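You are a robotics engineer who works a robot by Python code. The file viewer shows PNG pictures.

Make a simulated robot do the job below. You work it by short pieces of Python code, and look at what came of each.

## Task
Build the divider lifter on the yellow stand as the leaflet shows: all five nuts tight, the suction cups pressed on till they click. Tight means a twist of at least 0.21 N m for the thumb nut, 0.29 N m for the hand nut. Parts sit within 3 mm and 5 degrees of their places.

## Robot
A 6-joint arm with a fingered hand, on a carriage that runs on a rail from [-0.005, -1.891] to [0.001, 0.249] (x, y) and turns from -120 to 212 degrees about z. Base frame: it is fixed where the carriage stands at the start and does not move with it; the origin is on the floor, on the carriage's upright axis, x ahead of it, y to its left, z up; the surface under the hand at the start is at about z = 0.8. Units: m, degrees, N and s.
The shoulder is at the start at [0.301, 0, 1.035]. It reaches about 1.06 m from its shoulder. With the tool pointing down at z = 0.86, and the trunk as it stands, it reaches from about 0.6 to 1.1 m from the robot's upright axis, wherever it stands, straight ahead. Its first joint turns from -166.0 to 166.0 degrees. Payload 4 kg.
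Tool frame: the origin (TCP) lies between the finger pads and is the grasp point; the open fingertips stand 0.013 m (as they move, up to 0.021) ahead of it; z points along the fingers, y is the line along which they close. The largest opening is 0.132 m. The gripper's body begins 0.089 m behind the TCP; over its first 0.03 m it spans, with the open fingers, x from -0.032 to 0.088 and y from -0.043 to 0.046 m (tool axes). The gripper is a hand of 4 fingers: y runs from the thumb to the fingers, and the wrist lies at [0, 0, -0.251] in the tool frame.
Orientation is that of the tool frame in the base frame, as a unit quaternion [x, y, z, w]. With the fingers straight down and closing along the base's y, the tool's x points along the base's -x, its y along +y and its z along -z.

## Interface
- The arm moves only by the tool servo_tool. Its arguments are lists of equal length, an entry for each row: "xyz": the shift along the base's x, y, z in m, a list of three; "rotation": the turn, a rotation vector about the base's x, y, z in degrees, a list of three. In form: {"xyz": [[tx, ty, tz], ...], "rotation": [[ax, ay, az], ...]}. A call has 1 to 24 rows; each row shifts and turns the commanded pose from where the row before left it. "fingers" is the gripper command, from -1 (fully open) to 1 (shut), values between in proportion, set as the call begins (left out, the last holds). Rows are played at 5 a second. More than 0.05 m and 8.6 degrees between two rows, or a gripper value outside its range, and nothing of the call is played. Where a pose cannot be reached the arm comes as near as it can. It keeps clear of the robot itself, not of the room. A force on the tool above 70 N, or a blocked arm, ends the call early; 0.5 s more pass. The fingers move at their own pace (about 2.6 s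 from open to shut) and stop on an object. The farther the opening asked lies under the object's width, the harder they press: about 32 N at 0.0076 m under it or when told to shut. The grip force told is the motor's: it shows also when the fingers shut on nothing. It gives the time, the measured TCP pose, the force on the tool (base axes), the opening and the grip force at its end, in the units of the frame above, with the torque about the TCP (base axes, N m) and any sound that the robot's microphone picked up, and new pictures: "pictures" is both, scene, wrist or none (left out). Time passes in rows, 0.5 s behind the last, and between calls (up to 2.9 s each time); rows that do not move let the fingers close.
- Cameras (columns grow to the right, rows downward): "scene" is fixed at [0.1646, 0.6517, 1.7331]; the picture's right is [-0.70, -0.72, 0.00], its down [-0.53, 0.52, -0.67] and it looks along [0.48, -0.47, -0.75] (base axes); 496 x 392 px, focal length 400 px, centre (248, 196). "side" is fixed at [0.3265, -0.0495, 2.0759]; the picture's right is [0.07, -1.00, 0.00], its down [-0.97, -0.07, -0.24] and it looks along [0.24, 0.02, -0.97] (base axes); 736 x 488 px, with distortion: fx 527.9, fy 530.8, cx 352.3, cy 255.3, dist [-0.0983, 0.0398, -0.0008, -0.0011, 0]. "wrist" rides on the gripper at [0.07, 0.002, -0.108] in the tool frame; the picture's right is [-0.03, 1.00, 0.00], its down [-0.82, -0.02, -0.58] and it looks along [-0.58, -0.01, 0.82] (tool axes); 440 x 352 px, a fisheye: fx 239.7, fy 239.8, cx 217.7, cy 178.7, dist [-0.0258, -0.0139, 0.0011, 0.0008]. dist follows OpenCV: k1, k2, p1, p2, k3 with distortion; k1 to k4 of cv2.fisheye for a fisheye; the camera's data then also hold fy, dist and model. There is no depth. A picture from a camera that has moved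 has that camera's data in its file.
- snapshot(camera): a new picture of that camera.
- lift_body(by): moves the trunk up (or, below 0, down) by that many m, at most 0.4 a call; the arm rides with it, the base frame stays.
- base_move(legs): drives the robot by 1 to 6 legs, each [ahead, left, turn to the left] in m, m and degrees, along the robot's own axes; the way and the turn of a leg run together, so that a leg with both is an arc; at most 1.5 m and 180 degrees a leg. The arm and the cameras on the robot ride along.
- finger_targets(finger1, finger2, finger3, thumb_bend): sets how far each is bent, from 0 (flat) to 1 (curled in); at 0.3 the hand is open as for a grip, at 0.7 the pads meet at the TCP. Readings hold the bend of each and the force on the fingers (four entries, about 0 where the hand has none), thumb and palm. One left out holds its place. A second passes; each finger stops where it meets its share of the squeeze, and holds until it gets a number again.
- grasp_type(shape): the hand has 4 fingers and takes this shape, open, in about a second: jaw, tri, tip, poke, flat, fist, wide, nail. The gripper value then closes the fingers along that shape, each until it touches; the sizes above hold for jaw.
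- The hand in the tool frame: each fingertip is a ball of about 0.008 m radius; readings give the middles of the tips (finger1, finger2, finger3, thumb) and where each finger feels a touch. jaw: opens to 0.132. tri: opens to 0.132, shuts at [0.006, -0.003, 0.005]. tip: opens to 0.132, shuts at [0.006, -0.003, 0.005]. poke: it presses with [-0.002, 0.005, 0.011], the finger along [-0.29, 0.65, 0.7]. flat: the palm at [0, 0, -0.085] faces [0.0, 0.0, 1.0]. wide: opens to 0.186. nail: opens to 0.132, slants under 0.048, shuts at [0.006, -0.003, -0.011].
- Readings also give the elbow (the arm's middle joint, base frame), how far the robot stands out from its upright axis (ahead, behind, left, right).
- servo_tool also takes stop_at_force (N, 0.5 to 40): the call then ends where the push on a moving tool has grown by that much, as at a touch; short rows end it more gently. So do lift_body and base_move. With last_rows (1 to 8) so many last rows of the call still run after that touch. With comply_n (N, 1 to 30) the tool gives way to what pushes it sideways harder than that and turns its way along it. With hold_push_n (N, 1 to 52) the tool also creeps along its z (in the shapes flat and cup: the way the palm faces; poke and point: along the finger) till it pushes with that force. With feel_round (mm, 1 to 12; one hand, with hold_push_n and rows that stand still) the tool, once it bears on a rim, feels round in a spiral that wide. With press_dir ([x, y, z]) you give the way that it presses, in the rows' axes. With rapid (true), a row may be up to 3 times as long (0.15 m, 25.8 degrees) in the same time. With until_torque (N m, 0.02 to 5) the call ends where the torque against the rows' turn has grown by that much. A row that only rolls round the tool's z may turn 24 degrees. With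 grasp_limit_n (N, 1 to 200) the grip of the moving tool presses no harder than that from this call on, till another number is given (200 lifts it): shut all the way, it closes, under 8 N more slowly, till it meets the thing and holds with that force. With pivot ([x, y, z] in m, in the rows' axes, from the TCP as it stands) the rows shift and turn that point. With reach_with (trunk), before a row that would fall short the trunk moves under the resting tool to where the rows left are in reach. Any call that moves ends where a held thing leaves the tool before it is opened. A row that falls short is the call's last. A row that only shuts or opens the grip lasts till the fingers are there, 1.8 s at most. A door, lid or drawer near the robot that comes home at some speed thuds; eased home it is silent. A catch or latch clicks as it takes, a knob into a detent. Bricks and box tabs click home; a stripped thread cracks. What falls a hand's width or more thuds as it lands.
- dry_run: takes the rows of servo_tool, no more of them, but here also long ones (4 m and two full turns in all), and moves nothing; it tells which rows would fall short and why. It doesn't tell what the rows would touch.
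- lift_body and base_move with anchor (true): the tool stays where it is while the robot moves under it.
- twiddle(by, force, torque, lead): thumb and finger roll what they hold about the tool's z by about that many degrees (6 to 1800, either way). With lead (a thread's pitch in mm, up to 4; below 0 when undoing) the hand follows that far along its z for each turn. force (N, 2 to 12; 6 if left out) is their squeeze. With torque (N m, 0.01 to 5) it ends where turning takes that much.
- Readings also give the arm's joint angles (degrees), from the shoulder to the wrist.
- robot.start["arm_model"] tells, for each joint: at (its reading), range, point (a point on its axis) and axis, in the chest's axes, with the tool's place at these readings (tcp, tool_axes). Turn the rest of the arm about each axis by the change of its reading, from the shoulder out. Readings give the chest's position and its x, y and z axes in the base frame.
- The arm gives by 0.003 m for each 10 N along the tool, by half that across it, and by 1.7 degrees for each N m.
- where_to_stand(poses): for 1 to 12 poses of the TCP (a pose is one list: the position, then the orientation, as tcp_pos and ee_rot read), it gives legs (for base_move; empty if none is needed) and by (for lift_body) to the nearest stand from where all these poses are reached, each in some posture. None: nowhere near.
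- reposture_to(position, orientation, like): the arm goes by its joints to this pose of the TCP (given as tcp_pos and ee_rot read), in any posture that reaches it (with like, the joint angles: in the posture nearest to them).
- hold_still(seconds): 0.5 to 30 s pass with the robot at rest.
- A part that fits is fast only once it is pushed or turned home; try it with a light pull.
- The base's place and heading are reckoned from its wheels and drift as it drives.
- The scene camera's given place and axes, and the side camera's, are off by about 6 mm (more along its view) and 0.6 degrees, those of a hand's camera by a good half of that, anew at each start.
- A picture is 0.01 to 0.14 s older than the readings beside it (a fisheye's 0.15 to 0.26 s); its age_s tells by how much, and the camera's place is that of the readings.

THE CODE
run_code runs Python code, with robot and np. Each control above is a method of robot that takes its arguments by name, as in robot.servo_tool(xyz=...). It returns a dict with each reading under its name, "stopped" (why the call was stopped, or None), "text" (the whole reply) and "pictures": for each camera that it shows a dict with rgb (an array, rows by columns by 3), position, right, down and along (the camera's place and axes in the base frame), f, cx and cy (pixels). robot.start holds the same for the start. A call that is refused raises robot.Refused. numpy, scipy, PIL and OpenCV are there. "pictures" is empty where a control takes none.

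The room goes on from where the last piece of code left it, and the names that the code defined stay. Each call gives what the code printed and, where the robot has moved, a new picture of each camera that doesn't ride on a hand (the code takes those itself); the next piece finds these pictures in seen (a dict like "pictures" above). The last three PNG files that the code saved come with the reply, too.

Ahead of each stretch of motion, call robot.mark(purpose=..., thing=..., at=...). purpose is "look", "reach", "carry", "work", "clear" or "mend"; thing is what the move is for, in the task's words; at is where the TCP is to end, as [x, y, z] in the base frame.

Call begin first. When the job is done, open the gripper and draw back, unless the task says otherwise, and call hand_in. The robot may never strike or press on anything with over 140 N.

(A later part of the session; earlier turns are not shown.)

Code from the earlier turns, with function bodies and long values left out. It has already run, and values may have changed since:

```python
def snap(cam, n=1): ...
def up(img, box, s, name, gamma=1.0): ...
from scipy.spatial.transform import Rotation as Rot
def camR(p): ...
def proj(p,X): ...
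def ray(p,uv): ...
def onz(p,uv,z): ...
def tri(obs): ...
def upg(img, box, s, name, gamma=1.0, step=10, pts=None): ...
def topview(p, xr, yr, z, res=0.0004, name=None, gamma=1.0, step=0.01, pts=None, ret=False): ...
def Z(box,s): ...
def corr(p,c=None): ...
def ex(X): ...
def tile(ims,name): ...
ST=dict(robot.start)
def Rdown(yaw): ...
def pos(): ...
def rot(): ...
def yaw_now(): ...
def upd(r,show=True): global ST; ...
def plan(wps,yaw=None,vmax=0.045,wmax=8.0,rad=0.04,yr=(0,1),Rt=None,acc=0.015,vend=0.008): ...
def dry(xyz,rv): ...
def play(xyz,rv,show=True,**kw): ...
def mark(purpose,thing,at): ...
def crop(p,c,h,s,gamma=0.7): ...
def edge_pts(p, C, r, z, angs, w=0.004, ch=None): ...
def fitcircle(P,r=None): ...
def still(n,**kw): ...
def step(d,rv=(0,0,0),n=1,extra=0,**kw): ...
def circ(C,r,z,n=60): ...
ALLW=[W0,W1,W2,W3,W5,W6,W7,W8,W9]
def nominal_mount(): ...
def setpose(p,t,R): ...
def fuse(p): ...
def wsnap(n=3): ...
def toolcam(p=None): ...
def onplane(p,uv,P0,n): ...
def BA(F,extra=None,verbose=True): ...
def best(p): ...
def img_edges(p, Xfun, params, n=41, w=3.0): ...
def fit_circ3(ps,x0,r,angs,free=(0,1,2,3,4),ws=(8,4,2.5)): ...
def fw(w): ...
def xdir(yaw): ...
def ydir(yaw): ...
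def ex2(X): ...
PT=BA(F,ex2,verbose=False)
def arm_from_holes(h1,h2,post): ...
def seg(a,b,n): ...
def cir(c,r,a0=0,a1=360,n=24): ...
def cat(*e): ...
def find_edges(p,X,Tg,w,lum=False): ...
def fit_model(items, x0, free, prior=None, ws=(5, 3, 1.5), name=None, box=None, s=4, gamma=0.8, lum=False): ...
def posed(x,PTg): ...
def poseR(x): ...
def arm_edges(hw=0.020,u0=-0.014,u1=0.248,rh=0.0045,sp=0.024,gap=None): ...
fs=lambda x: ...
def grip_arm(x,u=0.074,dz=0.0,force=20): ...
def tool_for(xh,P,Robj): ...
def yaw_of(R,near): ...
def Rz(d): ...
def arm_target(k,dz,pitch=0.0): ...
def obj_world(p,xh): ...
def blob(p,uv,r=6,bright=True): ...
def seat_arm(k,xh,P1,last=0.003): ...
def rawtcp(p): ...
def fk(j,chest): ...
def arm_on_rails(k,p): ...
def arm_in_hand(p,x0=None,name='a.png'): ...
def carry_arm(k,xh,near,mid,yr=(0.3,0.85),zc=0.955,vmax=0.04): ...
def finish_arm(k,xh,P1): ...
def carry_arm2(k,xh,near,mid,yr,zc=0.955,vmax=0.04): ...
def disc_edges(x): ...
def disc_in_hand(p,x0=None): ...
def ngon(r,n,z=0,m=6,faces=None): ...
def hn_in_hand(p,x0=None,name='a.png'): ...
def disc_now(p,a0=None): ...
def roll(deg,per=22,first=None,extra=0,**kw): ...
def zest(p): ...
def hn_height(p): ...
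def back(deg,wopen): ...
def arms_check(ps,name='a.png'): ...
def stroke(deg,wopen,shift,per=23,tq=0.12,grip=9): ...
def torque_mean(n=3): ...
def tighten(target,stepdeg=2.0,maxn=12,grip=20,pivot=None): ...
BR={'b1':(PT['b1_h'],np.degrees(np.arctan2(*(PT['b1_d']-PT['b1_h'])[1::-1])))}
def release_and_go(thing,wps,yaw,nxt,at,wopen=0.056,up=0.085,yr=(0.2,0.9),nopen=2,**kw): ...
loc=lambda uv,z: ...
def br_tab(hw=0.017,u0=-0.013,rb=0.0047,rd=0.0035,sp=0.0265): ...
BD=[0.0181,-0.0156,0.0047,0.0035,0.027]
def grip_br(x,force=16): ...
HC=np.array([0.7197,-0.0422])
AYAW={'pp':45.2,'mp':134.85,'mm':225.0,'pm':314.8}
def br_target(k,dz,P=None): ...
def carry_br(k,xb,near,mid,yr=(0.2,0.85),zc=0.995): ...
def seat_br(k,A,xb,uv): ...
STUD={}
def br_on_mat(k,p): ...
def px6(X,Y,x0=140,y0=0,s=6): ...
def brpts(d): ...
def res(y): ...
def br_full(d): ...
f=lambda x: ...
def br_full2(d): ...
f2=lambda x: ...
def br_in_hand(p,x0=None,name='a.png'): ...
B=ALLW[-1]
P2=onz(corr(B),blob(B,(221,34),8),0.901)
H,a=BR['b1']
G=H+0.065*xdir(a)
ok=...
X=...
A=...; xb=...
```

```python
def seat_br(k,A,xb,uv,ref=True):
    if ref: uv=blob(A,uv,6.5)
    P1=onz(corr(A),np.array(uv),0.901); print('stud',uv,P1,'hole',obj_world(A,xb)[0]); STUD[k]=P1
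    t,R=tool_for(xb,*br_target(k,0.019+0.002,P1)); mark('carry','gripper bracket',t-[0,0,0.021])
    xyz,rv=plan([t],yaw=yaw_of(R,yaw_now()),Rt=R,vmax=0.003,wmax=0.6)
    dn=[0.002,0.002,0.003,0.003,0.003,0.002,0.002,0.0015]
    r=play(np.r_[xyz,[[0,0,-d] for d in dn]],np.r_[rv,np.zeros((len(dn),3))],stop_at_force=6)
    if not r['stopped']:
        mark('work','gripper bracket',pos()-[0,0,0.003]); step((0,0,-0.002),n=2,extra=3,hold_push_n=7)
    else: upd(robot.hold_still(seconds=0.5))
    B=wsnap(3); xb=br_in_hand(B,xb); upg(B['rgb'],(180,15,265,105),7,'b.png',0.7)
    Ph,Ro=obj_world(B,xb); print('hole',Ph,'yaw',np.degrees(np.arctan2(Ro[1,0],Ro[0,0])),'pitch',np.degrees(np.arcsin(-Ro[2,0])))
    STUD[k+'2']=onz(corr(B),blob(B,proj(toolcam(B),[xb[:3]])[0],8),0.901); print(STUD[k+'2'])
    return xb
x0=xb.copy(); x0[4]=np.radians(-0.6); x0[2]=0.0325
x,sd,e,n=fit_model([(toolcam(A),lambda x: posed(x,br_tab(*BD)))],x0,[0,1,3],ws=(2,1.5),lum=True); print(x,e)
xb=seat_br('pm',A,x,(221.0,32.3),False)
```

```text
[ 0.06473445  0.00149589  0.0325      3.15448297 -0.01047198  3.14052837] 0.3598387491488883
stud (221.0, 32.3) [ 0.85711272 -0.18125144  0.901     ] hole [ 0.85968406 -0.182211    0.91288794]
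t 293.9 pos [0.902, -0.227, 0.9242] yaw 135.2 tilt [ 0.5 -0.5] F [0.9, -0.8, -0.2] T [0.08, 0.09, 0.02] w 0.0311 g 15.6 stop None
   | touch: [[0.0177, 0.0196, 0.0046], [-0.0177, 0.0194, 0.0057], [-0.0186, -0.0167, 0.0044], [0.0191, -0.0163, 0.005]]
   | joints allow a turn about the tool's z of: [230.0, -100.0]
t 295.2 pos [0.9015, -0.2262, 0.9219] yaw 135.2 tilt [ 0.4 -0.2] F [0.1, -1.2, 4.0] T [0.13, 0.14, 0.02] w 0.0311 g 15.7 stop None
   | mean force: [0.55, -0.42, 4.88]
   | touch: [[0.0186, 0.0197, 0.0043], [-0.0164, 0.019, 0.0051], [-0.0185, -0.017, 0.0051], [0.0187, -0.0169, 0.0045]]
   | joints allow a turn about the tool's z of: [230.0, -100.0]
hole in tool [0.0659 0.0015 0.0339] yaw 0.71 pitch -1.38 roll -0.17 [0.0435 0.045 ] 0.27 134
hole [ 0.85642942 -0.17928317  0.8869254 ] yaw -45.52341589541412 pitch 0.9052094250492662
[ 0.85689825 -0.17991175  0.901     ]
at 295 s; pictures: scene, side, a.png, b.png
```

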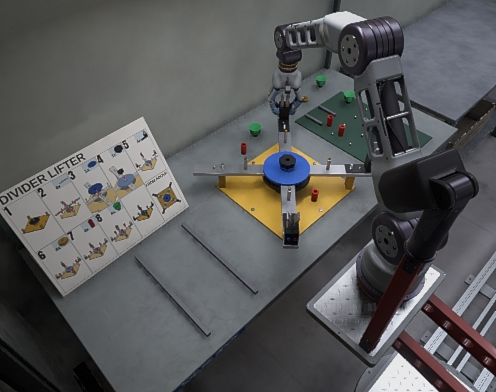

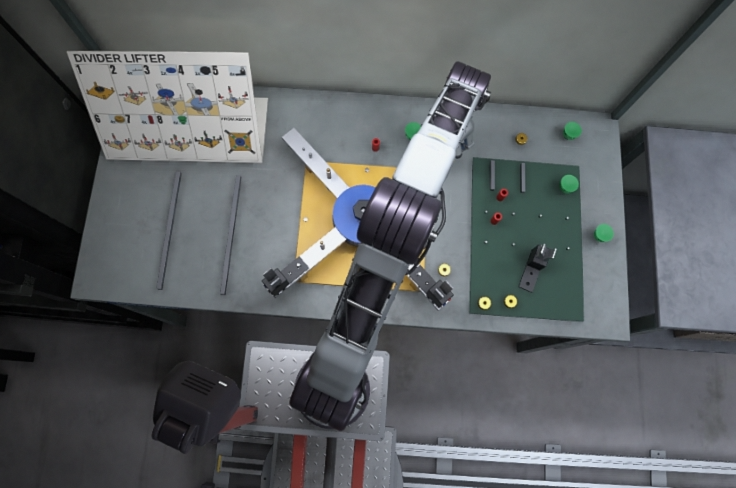

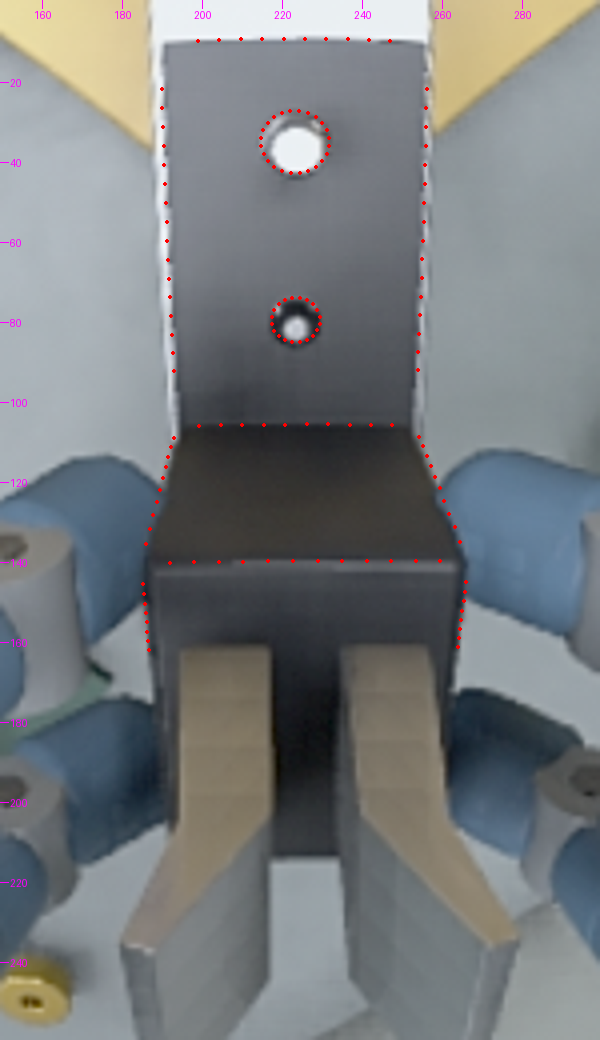

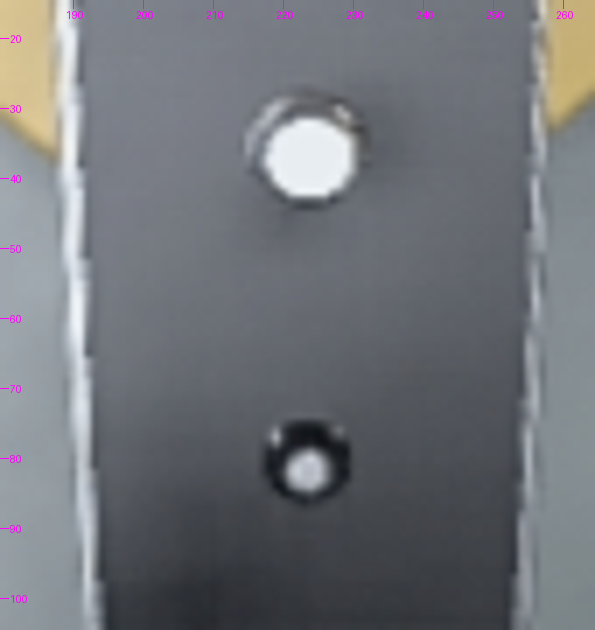

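```python
H,a=BR['b2']; G=H+0.065*xdir(a); G[2]=0.8435
ok=release_and_go('gripper bracket',[[G[0]+0.04,G[1]+0.04,1.0],[G[0],G[1],0.935]],a+180,'gripper bracket',G,up=0.105,yr=(0.25,0.9))
if ok:
    A=wsnap(4); X=br_on_mat('b2',A)
```

```text
t 297.6 pos [0.9016, -0.2263, 0.9222] yaw 135.2 tilt [0.3 0. ] F [0.1, 0.7, 0.7] T [-0.01, -0.03, -0.04] w 0.056 g 0.1 stop None
   | mean force: [0.11, -0.07, 0.01]
   | joints allow a turn about the tool's z of: [230.0, -100.0]
[0.0, 0.0, 0.0, 0.0, 0.0, 0.1]
every row is in reach 14
t 300.9 pos [0.6576, -0.4808, 0.9322] yaw 160.5 tilt [ 0.5 -0.4] F [0.9, -0.1, 0.1] T [-0.04, 0.01, 0.03] w 0.056 g 0.0 stop None
   | joints allow a turn about the tool's z of: [290.0, -40.0]
[ 0.5969 -0.4597  0.812 ] -19.153498162483963 [0.06 0.07 0.   3.65 0.   0.  ] 0.18634663334881635 82
at 301 s; pictures: scene, side, a.png
```

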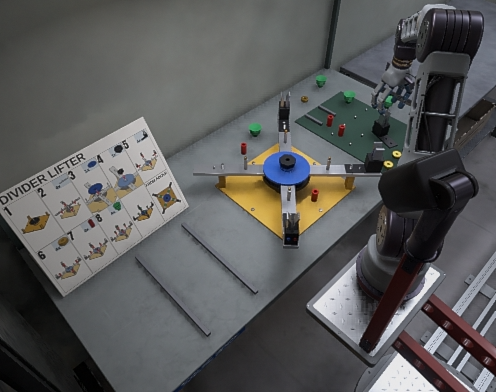

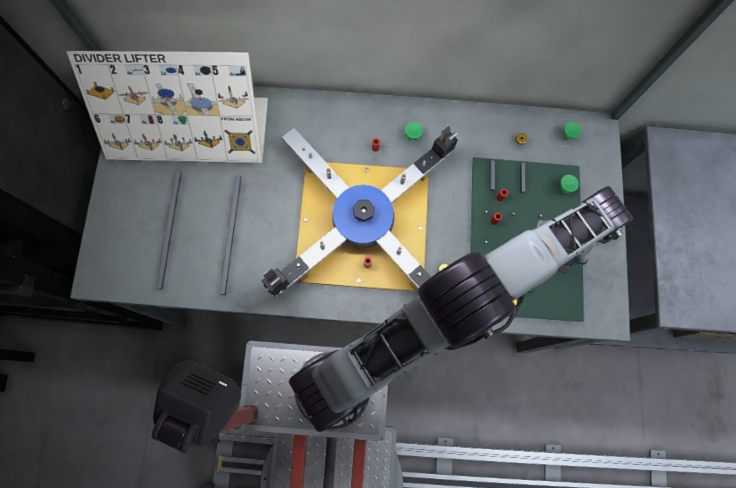

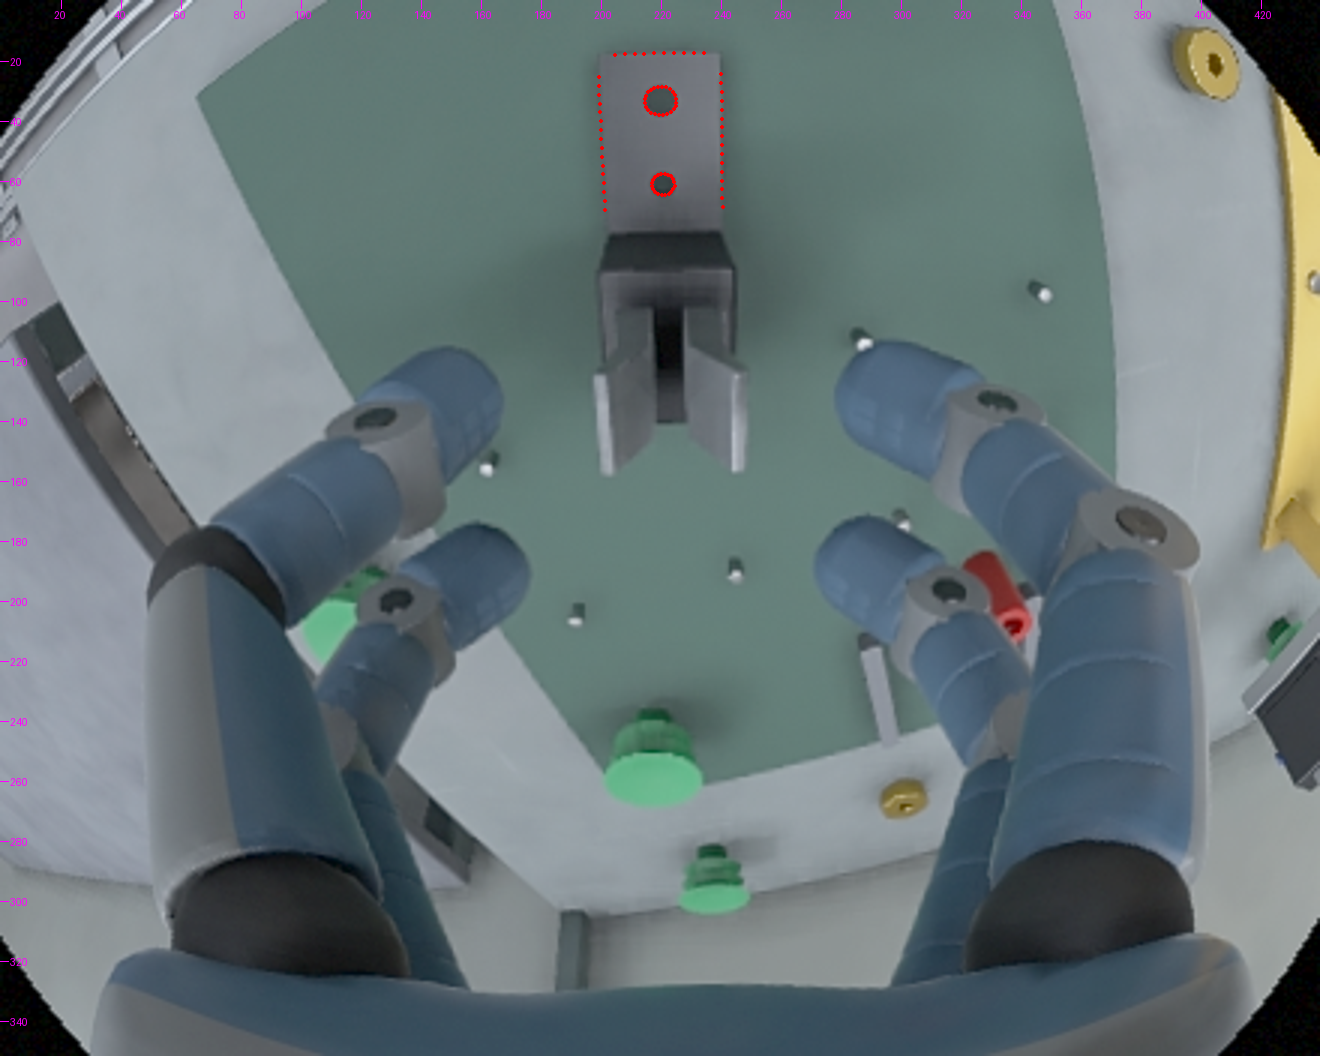

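```python
grip_br(X)
A=wsnap(3); xb=br_in_hand(A)
if min(ST['finger forces'][:3])>5:
    A,xb=carry_br('pp',xb,225,[],zc=0.995)
```

```text
t 302.6 pos [0.6576, -0.4824, 0.8425] yaw 161.0 tilt [0.1 0.1] F [-1.1, -0.1, 0.1] T [0.0, 0.01, -0.01] w 0.056 g 0.1 stop None
   | joints allow a turn about the tool's z of: [290.0, -40.0]
[0.0, 0.0, 0.0, 0.0, 0.0, 0.1]
t 304.7 pos [0.6579, -0.4827, 0.8422] yaw 160.9 tilt [ 0.1 -0. ] F [-0.1, 0.5, -0.5] T [-0.05, 0.02, 0.01] w 0.0309 g 16.1 stop None
   | mean force: [0.1, 0.01, 0.13]
   | touch: [[0.0179, 0.0196, 0.0057], [-0.0172, 0.019, 0.0049], [-0.0181, -0.0168, 0.0047], [0.0197, -0.0169, 0.0049]]
   | joints allow a turn about the tool's z of: [290.0, -40.0]
[[0.0177, 0.0242, 0.0055], [-0.0184, 0.0241, 0.0044], [-0.0185, -0.0223, 0.0057], [0.0195, -0.0221, 0.0052]] [13.7, 13.6, 13.6, 0.0, 13.4, 0.0]
hole in tool [0.0651 0.0019 0.0304] yaw 1.18 pitch -1.03 roll -0.48 [0.0434 0.0453] 0.28 135
every row is in reach 22
t 309.6 pos [0.9036, 0.1434, 0.9429] yaw 226.5 tilt [0.1 0.9] F [-0.4, 0.2, -2.1] T [0.0, 0.01, 0.02] w 0.0309 g 16.2 stop None
   | touch: [[0.0187, 0.0191, 0.0042], [-0.0185, 0.019, 0.0047], [-0.0177, -0.0164, 0.0052], [0.0181, -0.0163, 0.0058]]
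   | joints allow a turn about the tool's z of: [290.0, -40.0]
[13.2, 13.6, 13.6, 0.1, 13.0, 0.0] [-13.2, 31.5, 0.0, 85.7, 1.0, 62.5, -123.9]
hole in tool [0.065  0.0016 0.0301] yaw 0.72 pitch -0.91 roll -0.22 [0.0434 0.0447] 0.25 137
[[223.0752      34.47764482]
 [222.23147572  73.33168192]] [0.85860275 0.09770328 0.91228365]
at 310 s; pictures: scene, side, a.png, b.png
```

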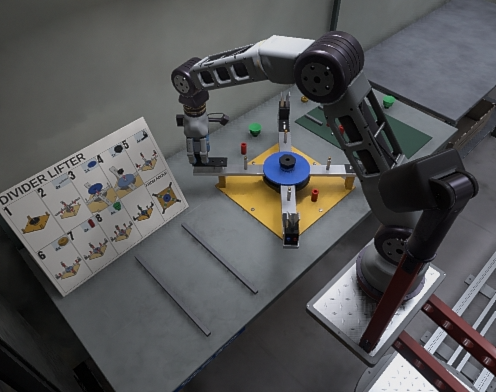

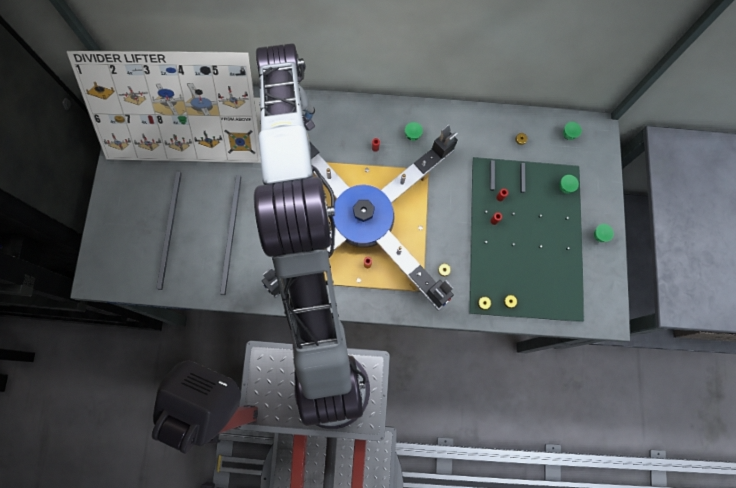

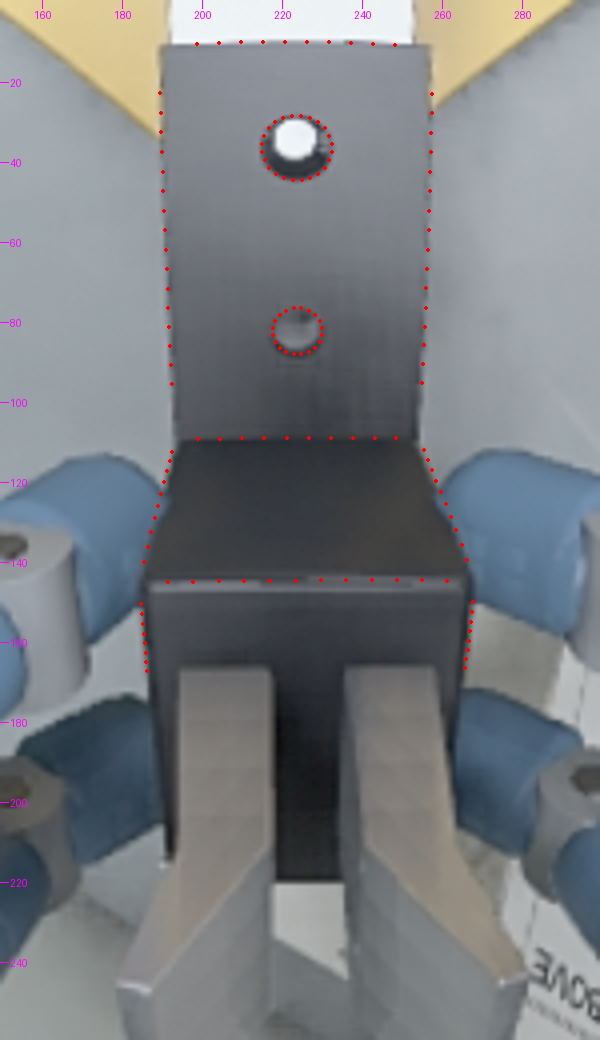

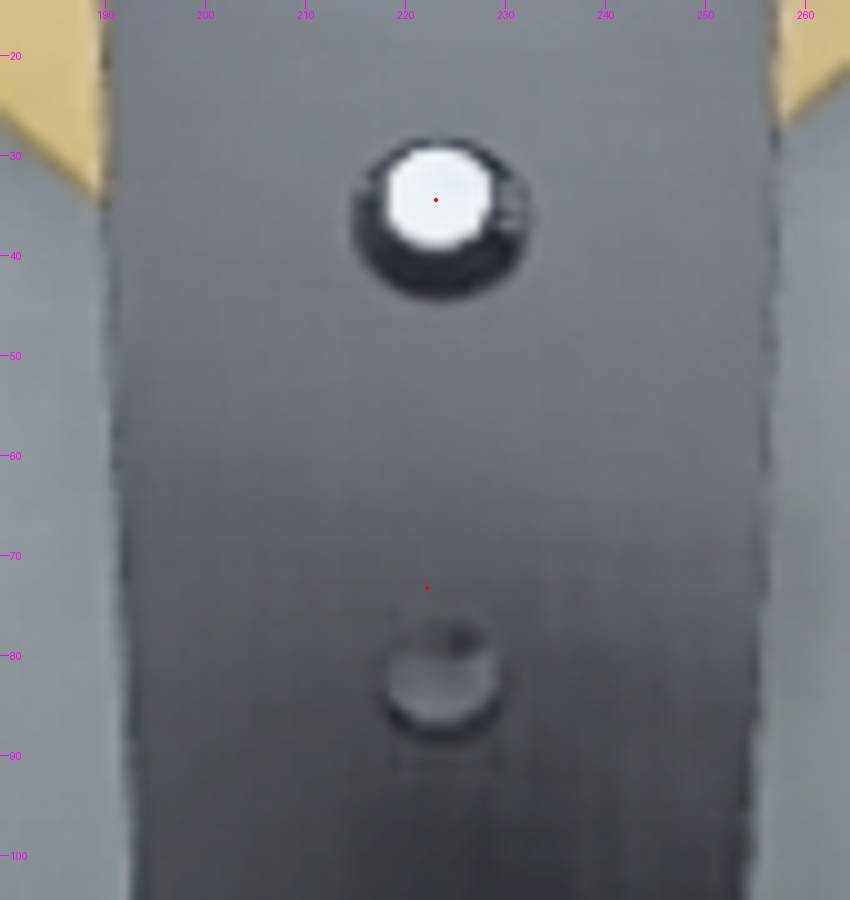

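```python
xb=seat_br('pp',A,xb,(223.2,34.2))
```

```text
stud [223.37203717  34.18006053] [0.8577645  0.09707399 0.901     ] hole [0.85860275 0.09770328 0.91228365]
t 311.9 pos [0.9033, 0.142, 0.9207] yaw 225.9 tilt [0.8 0.8] F [-0.4, -0.6, -2.7] T [0.0, 0.0, 0.01] w 0.0309 g 15.7 stop None
   | touch: [[0.0177, 0.0185, 0.0054], [-0.018, 0.019, 0.0057], [-0.0186, -0.0173, 0.0048], [0.0187, -0.0171, 0.0048]]
   | joints allow a turn about the tool's z of: [290.0, -50.0]
t 313.1 pos [0.9032, 0.1429, 0.9169] yaw 225.9 tilt [0.7 0.7] F [0.4, -0.1, 5.4] T [-0.05, 0.13, -0.01] w 0.0312 g 16.1 stop None
   | mean force: [-0.08, -0.05, 5.84]
   | touch: [[0.0177, 0.0187, 0.0037], [-0.0175, 0.019, 0.0046], [-0.0183, -0.0174, 0.0044], [0.0188, -0.0172, 0.0055]]
   | joints allow a turn about the tool's z of: [290.0, -50.0]
hole in tool [0.0657 0.0017 0.0297] yaw 0.75 pitch -1.49 roll -0.17 [0.044  0.0455] 0.24 133
hole [0.85702531 0.09677979 0.88596476] yaw 45.11854427730468 pitch 0.5151477183302932
[0.85739111 0.09720903 0.901     ]
at 313 s; pictures: scene, side, a.png, b.png
```

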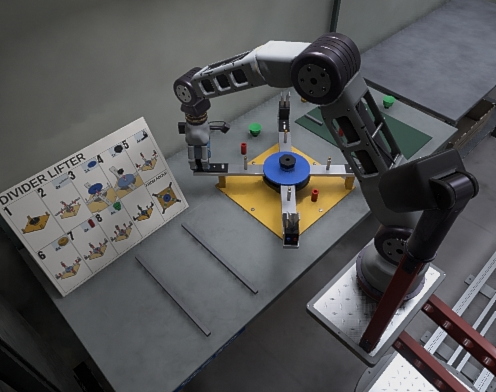

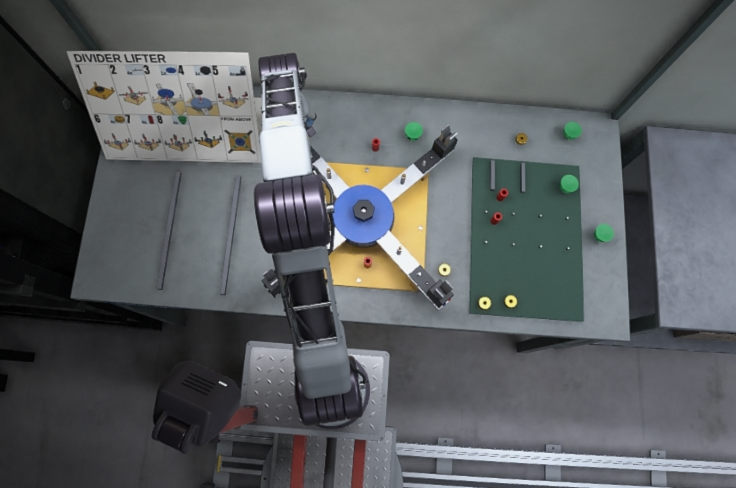

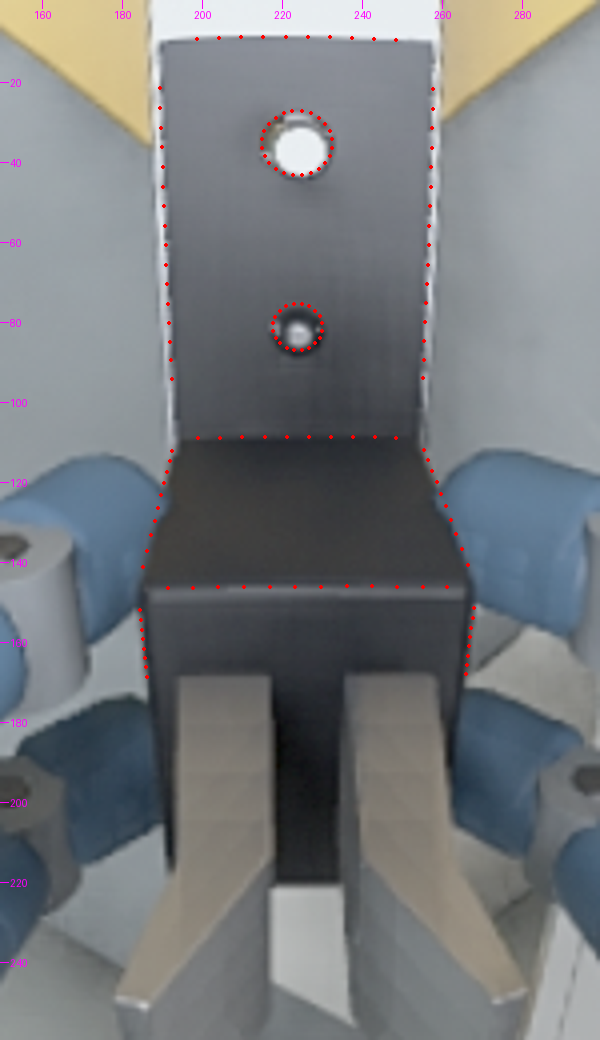

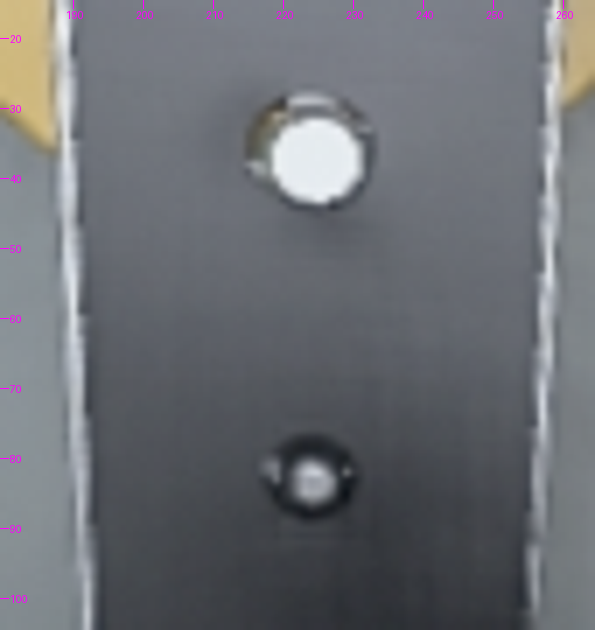

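```python
B=ALLW[-1]; tc=toolcam(B)
def p4(X,Y): return np.array([X/4+150-0.5,Y/4-0.5])
Rb=poseR(xb)
def inb(P): return Rb.T@(np.array(P)-xb[:3])
for q in [(177,677),(271,677),(345,675),(435,675)]:
    P=onplane(tc,p4(*q),xb[:3]+0.045*Rb[:,2],Rb[:,2]); print(np.round(inb(P),4))
u=inb(P)[0]
for q in [(116,998),(152,1002),(493,1000),(527,990),(177,858),(271,850)]:
    P=onplane(tc,p4(*q),xb[:3]+u*Rb[:,0],Rb[:,0]); print(np.round(inb(P),4))
upg(B['rgb'],(0,80,440,352),3,'a.png',0.7,step=20)
```

```text
[ 0.0559 -0.0147  0.045 ]
[ 0.056  -0.0041  0.045 ]
[0.0558 0.0043 0.045 ]
[0.0559 0.0147 0.045 ]
[ 0.0559 -0.0164  0.0894]
[ 0.0559 -0.0135  0.0897]
[0.0559 0.0136 0.0901]
[0.0559 0.0165 0.0893]
[ 0.0559 -0.0125  0.0736]
[ 0.0559 -0.0041  0.0726]
at 313 s; pictures: a.png
```

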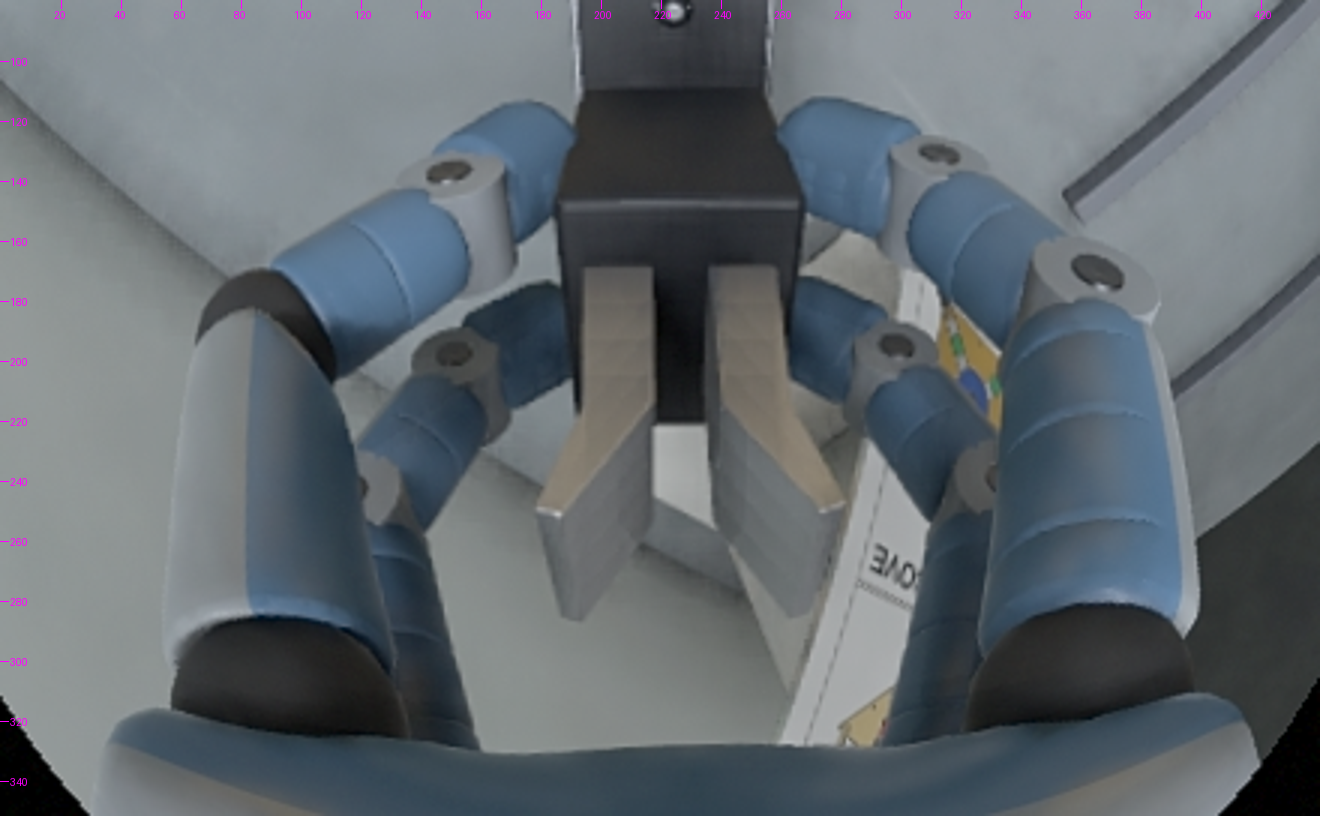

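```python
def p3(X,Y): return np.array([X/3-0.5,Y/3+80-0.5])
for nm,q,xx in [('R dip',(938,153),0.027),('R dip rear',(896,345),-0.009),('R pip',(1097,272),0.028),('L dip',(449,172),0.027),('L dip rear',(454,352),-0.009),('L pip',(262,310),0.028),('R pip out',(1160,295),0.028),('R dip out',(988,165),0.027),('R mcp',(1090,660),0.028),('L mcp',(285,680),0.028),('R pip rear',(1000,480),-0.008),('R out',(1198,600),0.018),('L out',(163,620),0.018),('L pip out',(197,335),0.018)]:
    print(nm,np.round(onplane(tc,p3(*q),[xx,0,0],[1,0,0]),4))
print(B['tips'])
print({k:v for k,v in ST.items() if k not in('pictures','text')})
```

```text
R dip [ 0.027   0.0396 -0.0117]
R dip rear [-0.009   0.0387 -0.0123]
R pip [ 0.028   0.0487 -0.045 ]
L dip [ 0.027  -0.031  -0.0163]
L dip rear [-0.009  -0.0379 -0.0121]
L pip [ 0.028  -0.0445 -0.0496]
R pip out [ 0.028   0.0559 -0.0498]
R dip out [ 0.027   0.0466 -0.0152]
R mcp [ 0.028   0.0259 -0.0895]
L mcp [ 0.028  -0.0257 -0.0895]
R pip rear [-0.008   0.0466 -0.0449]
R out [ 0.018   0.047  -0.0832]
L out [ 0.018  -0.0466 -0.0829]
L pip out [ 0.018  -0.0638 -0.0414]
[[ 0.018   0.0243  0.0043]
 [-0.0184  0.0241  0.0044]
 [-0.0185 -0.0223  0.0057]
 [ 0.0189 -0.0206  0.0054]]
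{'stopped': None, 'clock': 313.1, 'tcp_pos': [0.90365, 0.14241, 0.91678], 'ee_rot': [-0.3896387597705086, 0.9209280867720014, 0.003269333137266671, 0.007899831631013517], 'wrist_force': [0.4, -0.1, 5.4], 'mean force': [-0.08, -0.05, 5.84], 'torque': [-0.05, 0.13, -0.01], 'width': 0.0312, 'grip_force': 16.1, 'shape': 'jaw', 'bend': [0.61, 0.61, 0.62, 0.61], 'finger forces': [15.7, 13.6, 13.7, 0.0, 15.8, 0.1], 'fingertips': [[0.018, 0.0243, 0.0043], [-0.0184, 0.0241, 0.0044], [-0.0185, -0.0223, 0.0057], [0.0189, -0.0206, 0.0054]], 'touch': [[0.0177, 0.0187, 0.0037], [-0.0175, 0.019, 0.0046], [-0.0183, -0.0174, 0.0044], [0.0188, -0.0172, 0.0055]], 'joint angles': [-13.2, 32.6, 0.0, 88.1, 0.6, 58.6, -123.0], 'elbow': [0.5668, 0.0623, 1.3262], "joints allow a turn about the tool's z of": [290.0, -50.0], 'trunk travel left (down, up)': [-0.305, 0.324], 'robot x, y, heading': [0.0026, 0.0029, 0.0], 'stands out': [0.967, 0.3, 0.48, 2.121], 'chest position': [0.3116, -0.001, 0.9899], 'chest axes': [[1.0, 0.0, 0.0002], [0.0, 1.0, 0.0], [-0.0002, 0.0, 1.0]]}
at 313 s; pictures: none, as the robot has not moved
```

```python
def finger_pts(w):
    t=w/2+0.008; d=t-0.0235
    J=np.array([[t,0.005,0.008],[t+0.015-0.15*d,-0.012,0.0095],[0.047+0.5*d,-0.046-0.2*d,0.0105],[0.026,-0.09,0.012]])
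    return np.concatenate([np.linspace(J[i],J[i+1],8) for i in range(3)])
def hand_spheres(wf,wr):
    S=[]
    for x_,w_ in ((0.018,wf),(-0.018,wr)):
        F=finger_pts(w_)
        for s in (1,-1): S.append(np.c_[np.full(len(F),x_),s*F[:,0],F[:,1],F[:,2]])
    return np.concatenate(S)
def dbox(P,lo,hi): return np.linalg.norm(np.maximum(0,np.maximum(np.array(lo)-P,P-np.array(hi))),axis=1)
def clear_stud(th,wf,wr,z):
    S=hand_spheres(wf,wr); P=(S[:,:3]-[0.018,0,0])@Rdown(th).as_matrix().T+[0,0,z]; r=S[:,3]
    d1=(dbox(P,[0.043,-0.018,0.88],[0.089,0.018,0.933])-r).min(); d2=(dbox(P,[0.056,-0.0165,0.9],[0.078,0.0165,0.978])-r).min()
    d3=(np.hypot(np.maximum(0,np.hypot(P[:,0]+0.071,P[:,1])-0.005),np.maximum(0,P[:,2]-0.929))-r).min()
    return np.round(np.array([d1,d2,d3])*1000,1)
for th in range(0,181,10): print(th,'open',clear_stud(th,0.036,0.036,0.903),'grip',clear_stud(th,0.025,0.0,0.903),'high',clear_stud(th,0.036,0.036,0.912))
```

```text
0 open [35.7 46.3 30.6] grip [35.  46.2 22.9] high [35.7 47.8 30.6]
10 open [31.1 41.2 23.6] grip [30.6 41.1 20.4] high [31.1 42.1 23.6]
20 open [25.5 35.5 17.7] grip [25.  35.6 16.2] high [25.5 35.9 17.7]
30 open [19.  29.3 11.4] grip [18.5 29.4 10.8] high [19.  29.3 11.4]
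40 open [11.6 21.8  3.6] grip [11.3 21.9  7.5] high [11.6 21.8  4.2]
50 open [ 3.9 13.4 -0.6] grip [ 4.2 14.2  8.1] high [ 4.2 13.4  1.3]
60 open [-3.8  5.6  2.7] grip [-2.4  7.2 12.5] high [-2.9  5.6  4.7]
70 open [-8.2  0.2 10.4] grip [-5.8  2.7 19.1] high [-6.9  0.2 12.4]
80 open [-9.9 -2.  13.5] grip [-7.6  0.7 16.5] high [-8.6 -2.  15.5]
90 open [-9.9 -2.7 11.7] grip [-8.1  0.  15. ] high [-8.9 -2.7 13.9]
100 open [-9.9 -2.  13.5] grip [-7.6  0.7 16.5] high [-8.6 -2.  15.5]
110 open [-9.1 -9.7 18.1] grip [-5.8 -2.7 20.4] high [-8.3 -9.7 19.7]
120 open [ -9.9 -10.7  24.6] grip [-10.1  -6.5  26.1] high [ -9.6 -10.7  25.7]
130 open [ -9.9 -10.7  31.9] grip [-10.1  -7.7  32.7] high [ -9.6 -10.7  32.6]
140 open [ -9.9 -10.7  39.5] grip [-10.1  -7.3  39.7] high [ -9.6 -10.7  39.9]
150 open [-9.5 -6.7 47.1] grip [-10.1  -5.3  46.7] high [-9.5 -6.7 47.2]
160 open [-8.6 -0.3 53.5] grip [-9.9 -0.1 53. ] high [-8.6  0.6 53.5]
170 open [-4.7  6.1 58.2] grip [-6.3  5.2 57.4] high [-4.7  8.2 58.2]
180 open [ 2.6 13.5 62.6] grip [-1.9 11.2 60.9] high [ 2.6 14.1 62.6]
at 313 s; pictures: none, as the robot has not moved
```

```python
S=snap('scene',4); S['cam']='scene'
Rt=rot().as_matrix(); t=pos()
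pts=[]
for z in (-0.089,-0.119,-0.15,-0.18,-0.21):
    for x_ in (-0.032,0.0,0.035,0.088): pts.append(t+Rt@[x_,0,z])
upg(S['rgb'],(160,70,250,180),9,'a.png',0.6,pts=proj(corr(S),pts))
print(PT)
print(STUD)
```

```text
{'stud': array([ 0.71980771, -0.04250148,  0.90900204]), 'mm_o': array([ 0.67693223, -0.08447955,  0.88110579]), 'mm_i': array([ 0.69386901, -0.06806779,  0.88103111]), 'mp_o': array([ 0.67730293, -0.00006452,  0.88103765]), 'mp_i': array([ 0.69425368, -0.01710128,  0.88105719]), 'pm_o': array([ 0.76176393, -0.08486494,  0.88116543]), 'pm_i': array([ 0.74503304, -0.06799113,  0.88092002]), 'pp_o': array([ 0.7611259 , -0.00045471,  0.88087192]), 'pp_i': array([ 0.74466486, -0.01719119,  0.8809546 ]), 'scr_n': array([ 0.57498019, -0.04227908,  0.81169092]), 'scr_l': array([0.7192019 , 0.101602  , 0.81156434]), 'scr_f': array([ 0.8639348 , -0.04268484,  0.8117488 ]), 'n1': array([ 0.53882697, -0.18700357,  0.81648749]), 'n2': array([ 0.55364891, -0.24639429,  0.81647066]), 'n3': array([ 0.61630296, -0.25075426,  0.81659119]), 'sl1': array([ 0.61671348, -0.06089664,  0.84750596]), 'sl2': array([ 0.91466217, -0.24257805,  0.83926677]), 'sl3': array([ 0.81620882, -0.38958358,  0.84548323]), 'sl4': array([ 0.75244398, -0.37441303,  0.84554858]), 'hn': array([ 0.75896556, -0.44221496,  0.83464271]), 'cup1': array([ 0.97188348, -0.15701868,  0.83617491]), 'cup4': array([ 0.73437129, -0.64813271,  0.83614406]), 'disc': array([ 0.75292257, -0.15370251,  0.82266773]), 'A_h1': array([0.65752728, 0.27748272, 0.82515587]), 'A_h2': array([0.65543159, 0.25346925, 0.82487824]), 'A_post': array([0.64976937, 0.18803424, 0.87014493]), 'B_h1': array([0.61936065, 0.32946649, 0.82552436]), 'B_h2': array([0.62072009, 0.35352075, 0.82563195]), 'B_post': array([0.6239527 , 0.41747198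, 0.8704748 ]), 'C_h1': array([0.53583967, 0.51740318, 0.82485461]), 'C_h2': array([0.53533204, 0.49355244, 0.82484767]), 'C_post': array([0.53414784, 0.42794945, 0.87186523]), 'D_h1': array([0.77996957, 0.48897424, 0.82479865]), 'D_h2': array([0.78037658, 0.46472069, 0.82493271]), 'D_post': array([0.78045442, 0.400518  , 0.87084778]), 'post_pp': array([0.86008837, 0.09725067, 0.86910685]), 'post_mm': array([ 0.5781305 , -0.18326745,  0.86831352]), 'post_pm': array([ 0.86095373, -0.18440699,  0.8691028 ]), 'n4': array([ 0.98349099, -0.44493329,  0.8173773 ]), 'pm_t1': array([ 0.84469916, -0.18803352,  0.86866279]), 'pm_t2': array([ 0.86462529, -0.16774536,  0.86958827]), 'pm_t3': array([ 0.87899364, -0.18122654,  0.86878669]), 'pm_t4': array([ 0.85669311, -0.20078206,  0.8700279 ]), 'pm_f1': array([ 0.84456761, -0.18790383,  0.80973493]), 'pm_f2': array([ 0.86491705, -0.1679414 ,  0.80936041]), 'mm_f1': array([ 0.57388043, -0.16737737,  0.80881061]), 'mm_f2': array([ 0.59356754, -0.18757647,  0.80877442]), 'p1': array([ 0.7737677 , -0.35288312,  0.81559634]), 'p2': array([ 0.6936623 , -0.35238106,  0.81539557]), 'p3': array([ 0.69390148, -0.42262158,  0.81435519]), 'b1_h': array([ 0.6095143 , -0.31169667,  0.81306568]), 'b1_d': array([ 0.63082545, -0.32873345,  0.81267217]), 'mm_t1': array([ 0.59451152, -0.187094  ,  0.86895286]), 'mm_t2': array([ 0.58165954, -0.20020945,  0.86921252]), 'mm_t3': array([ 0.56117798, -0.17991599,  0.86991639]), 'mm_t4': array([ 0.57445752, -0.1668916 ,  0.86907455])}
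{'mp': array([0.58285069, 0.09692179, 0.901     ]), 'mm': array([ 0.58048112, -0.1803135 ,  0.901     ]), 'mm2': array([ 0.58302732, -0.18070374,  0.901     ]), 'pm': array([ 0.85711272, -0.18125144,  0.901     ]), 'pm2': array([ 0.85689825, -0.17991175,  0.901     ]), 'pp': array([0.8577645 , 0.09707399, 0.901     ]), 'pp2': array([0.85739111, 0.09720903, 0.901     ])}
at 313 s; pictures: a.png
```

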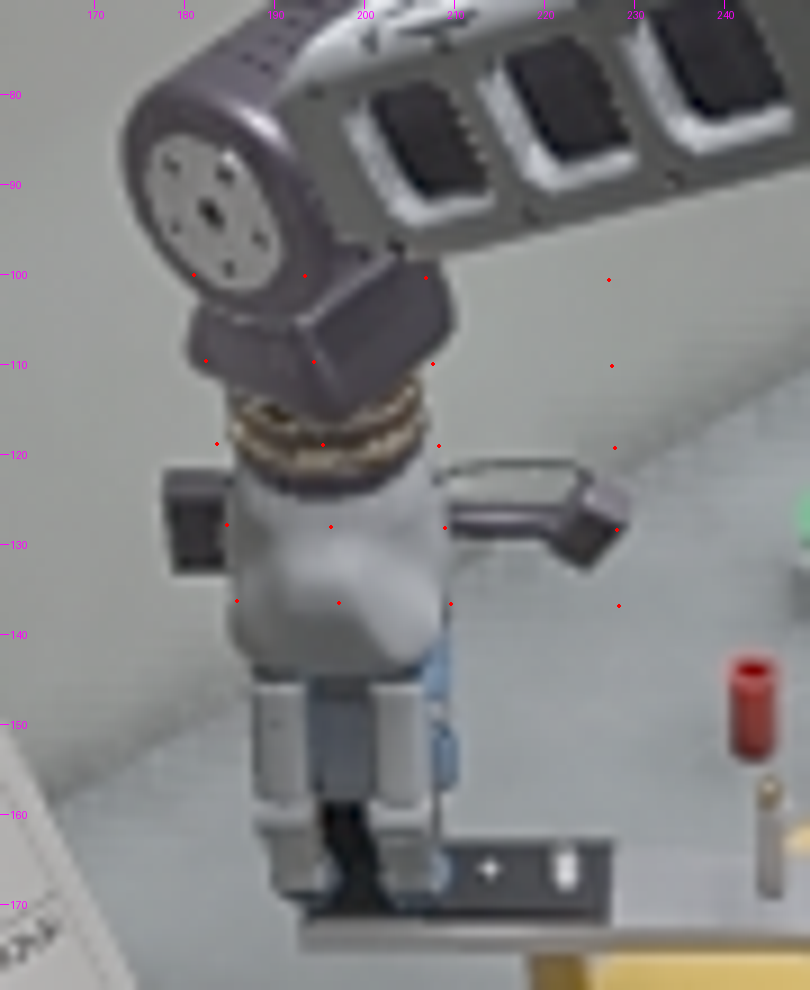

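```python
BODY=np.array([[x_,y_,z_,0.018] for x_ in (-0.016,0,0.016) for y_ in (-0.029,-0.01,0.01,0.029) for z_ in (-0.103,-0.122)]+[[0.075,0,-0.12,0.019],[0.05,0,-0.122,0.01],[-0.04,0.008,-0.125,0.016],[-0.04,-0.008,-0.125,0.016],[0,0,-0.15,0.037],[0,0,-0.17,0.037],[0,0,-0.21,0.052],[0,0,-0.25,0.055]])
SLV={};CUPS={};NUTS={}
def dcyl(P,c,r,z0,z1): return np.hypot(np.maximum(0,np.hypot(P[:,0]-c[0],P[:,1]-c[1])-r),np.maximum(0,np.maximum(P[:,2]-z1,z0-P[:,2])))
def clearance(t,R,wf,wr=None,extra=None,skip=(),top=3):
    S=np.r_[hand_spheres(wf,wf if wr is None else wr),BODY]
    if extra is not None: S=np.r_[S,extra]
    P=S[:,:3]@R.as_matrix().T+np.array(t); r=S[:,3]; D={}
    for k,a in AYAW.items():
        Q=np.c_[(P[:,:2]-HC)@Rz(a)[:2,:2],P[:,2]]
        D['arm'+k]=dbox(Q,[0.02,-0.021,0.87],[0.30,0.021,0.882]); D['tab'+k]=dbox(Q,[0.18,-0.018,0.88],[0.24,0.018,0.888])
        D['block'+k]=dbox(Q,[0.2385,-0.018,0.88],[0.285,0.018,0.933]); D['jaw'+k]=dbox(Q,[0.2515,-0.0165,0.9],[0.275,0.0165,0.978])
        D['post'+k]=dcyl(Q,(0.1255,0),0.005,0.88,0.929); D['leg'+k]=dbox(Q,[0.189,-0.015,0.81],[0.21,0.015,0.87]); D['stud'+k]=dcyl(Q,(0.196,0),0.004,0.88,0.901)
        if k in NUTS: D['nut'+k]=dcyl(Q,(0.196,0),0.014,0.88,0.905)
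        if k in SLV: D['slv'+k]=dcyl(Q,(0.1255,0),0.010,0.88,0.922)
        if k in CUPS: D['cup'+k]=dcyl(Q,(0.1255,0),0.023,0.92,0.96)
    D['disc']=dcyl(P,HC,0.072,0.81,0.8905); D['hn']=dcyl(P,HC,0.025,0.88,0.921)
    o=sorted([(round(float((v-r).min())*1000,1),k) for k,v in D.items() if k not in skip]); return o[:top]
def path_clear(xyz,rv,wf,wr=None,**kw):
    t=pos(); R=rot(); best=[]
    for i,(d,w) in enumerate(zip(xyz,rv)):
        for j in range(3):
            t=t+np.array(d)/3; R=Rot.from_rotvec(np.array(w)/3,degrees=True)*R
            best.append((*clearance(t,R,wf,wr,**kw)[0],i))
    out={}
    for b in sorted(best): out.setdefault(b[1],(b[0],b[2]))
    return list(out.items())[:4]
N=PT['n3']
for yw in range(-100,230,15):
    t=np.r_[N[:2]-0.018*xdir(yw)[:2],0.8142]
    print(yw,min(clearance(t+[0,0,dz],Rdown(yw),0.038)[0] for dz in np.arange(0,0.18,0.01)),clearance(t,Rdown(yw),0.038))
```

```text
-100 (-10.9, 'armmm') [(-10.9, 'armmm'), (-7.3, 'tabmm'), (-3.5, 'legmm')]
-85 (-10.9, 'armmm') [(-10.9, 'armmm'), (-7.4, 'tabmm'), (0.2, 'blockmm')]
-70 (-10.4, 'armmm') [(-8.1, 'armmm'), (-3.9, 'blockmm'), (-3.8, 'tabmm')]
-55 (-1.1, 'armmm') [(-0.4, 'armmm'), (-0.2, 'blockmm'), (3.0, 'jawmm')]
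-40 (-8.1, 'blockmm') [(-8.1, 'blockmm'), (1.9, 'jawmm'), (2.9, 'armmm')]
-25 (-8.9, 'jawmm') [(-8.9, 'jawmm'), (-8.3, 'blockmm'), (-5.9, 'armmm')]
-10 (-10.9, 'armmm') [(-10.9, 'armmm'), (-8.9, 'jawmm'), (-8.6, 'legmm')]
5 (-10.9, 'armmm') [(-10.9, 'armmm'), (-7.8, 'tabmm'), (-3.7, 'legmm')]
20 (-10.9, 'armmm') [(-10.9, 'armmm'), (-5.3, 'tabmm'), (-5.1, 'blockmm')]
35 (-10.5, 'armmm') [(-7.0, 'armmm'), (-0.1, 'blockmm'), (1.0, 'legmm')]
50 (-5.7, 'armmm') [(-2.2, 'armmm'), (4.8, 'tabmm'), (7.7, 'blockmm')]
65 (-3.0, 'armmm') [(0.3, 'armmm'), (7.0, 'tabmm'), (7.4, 'blockmm')]
80 (2.9, 'armmm') [(5.6, 'armmm'), (11.8, 'blockmm'), (12.3, 'tabmm')]
95 (11.5, 'armmm') [(13.3, 'armmm'), (19.0, 'blockmm'), (21.7, 'tabmm')]
110 (19.1, 'studmm') [(19.1, 'studmm'), (23.3, 'blockmm'), (23.5, 'armmm')]
125 (8.8, 'blockmm') [(8.8, 'blockmm'), (19.5, 'studmm'), (21.9, 'jawmm')]
140 (-6.0, 'blockmm') [(-6.0, 'blockmm'), (7.0, 'jawmm'), (26.0, 'studmm')]
155 (-16.0, 'blockmm') [(-16.0, 'blockmm'), (-6.8, 'jawmm'), (27.2, 'armmm')]
170 (-9.3, 'blockmm') [(-9.3, 'blockmm'), (-7.8, 'jawmm'), (16.5, 'armmm')]
185 (0.8, 'blockmm') [(0.8, 'blockmm'), (2.2, 'jawmm'), (7.9, 'armmm')]
200 (-1.3, 'armmm') [(1.8, 'armmm'), (4.7, 'legmm'), (8.3, 'tabmm')]
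215 (-5.2, 'armmm') [(-1.7, 'armmm'), (1.0, 'legmm'), (5.3, 'tabmm')]
at 313 s; pictures: none, as the robot has not moved
```

```python
print([(i-len(ALLW),np.round(p['tcp'],3).tolist()) for i,p in enumerate(ALLW)][-14:])
def nut_model(r=0.0143): return cat(ngon(r,12,m=4),cir((0,0,0),0.0041,n=16))
def fit_nut(p,P0,name=None,zfree=False,tool=False,s=8):
    pc=toolcam(p) if tool else corr(p); best=None
    f=lambda x: posed(x[:6],cat(ngon(x[6],12,m=4),cir((0,0,0),x[7],n=16)))
    uv=proj(pc,[P0])[0]
    for a in (0,10,20):
        x,sd,e,n=fit_model([(pc,f)],[*P0,np.radians(a),0,0,0.0142,0.004],[0,1,3,6,7],ws=(3,2,1.5),lum=True)
        if best is None or e<best[2]: best=(x,sd,e,n)
    x,sd,e,n=best
    if name:
        u,v=np.round(uv).astype(int); upg(p['rgb'],(max(0,u-40),max(0,v-40),min(440,u+40),v+40),s,name,0.8,pts=proj(pc,f(x)[0]))
    print(np.round(x[:3],4),'ang %.1f'%(np.degrees(x[3])%30),np.round(x[6:],4),round(e,2),n); return x
for p in ALLW[-14:]:
    if np.linalg.norm(p['tcp']-[0.5345,-0.2277,0.916])<0.005: Pmm=p
    if np.linalg.norm(p['tcp']-[0.6593,-0.3525,0.9318])<0.005: Pb1=p
x3=fit_nut(Pmm,PT['n3'],'a.png')
for uv,nm in (((96,68),'b.png'),((133,13),'c.png')):
    P0=onz(corr(Pb1),blob(Pb1,uv,6,False),0.822); fit_nut(Pb1,P0,nm)
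```

```text
[(-14, [0.537, 0.143, 0.92]), (-13, [0.508, -0.54, 0.932]), (-12, [0.508, -0.54, 0.932]), (-11, [0.501, -0.544, 0.838]), (-10, [0.53, -0.226, 0.942]), (-9, [0.535, -0.228, 0.916]), (-8, [0.66, -0.352, 0.931]), (-7, [0.661, -0.353, 0.843]), (-6, [0.905, -0.228, 0.946]), (-5, [0.902, -0.227, 0.921]), (-4, [0.658, -0.481, 0.932]), (-3, [0.658, -0.482, 0.842]), (-2, [0.904, 0.143, 0.943]), (-1, [0.904, 0.142, 0.917])]
[ 0.6162 -0.2507  0.8166] ang 0.9 [0.0146 0.0045] 0.08 64
[ 0.5492 -0.4146  0.822 ] ang 3.5 [0.0146 0.0044] 0.08 64
[ 0.5409 -0.3511  0.822 ] ang 22.7 [0.0146 0.0044] 0.08 54
at 313 s; pictures: a.png, b.png, c.png
```

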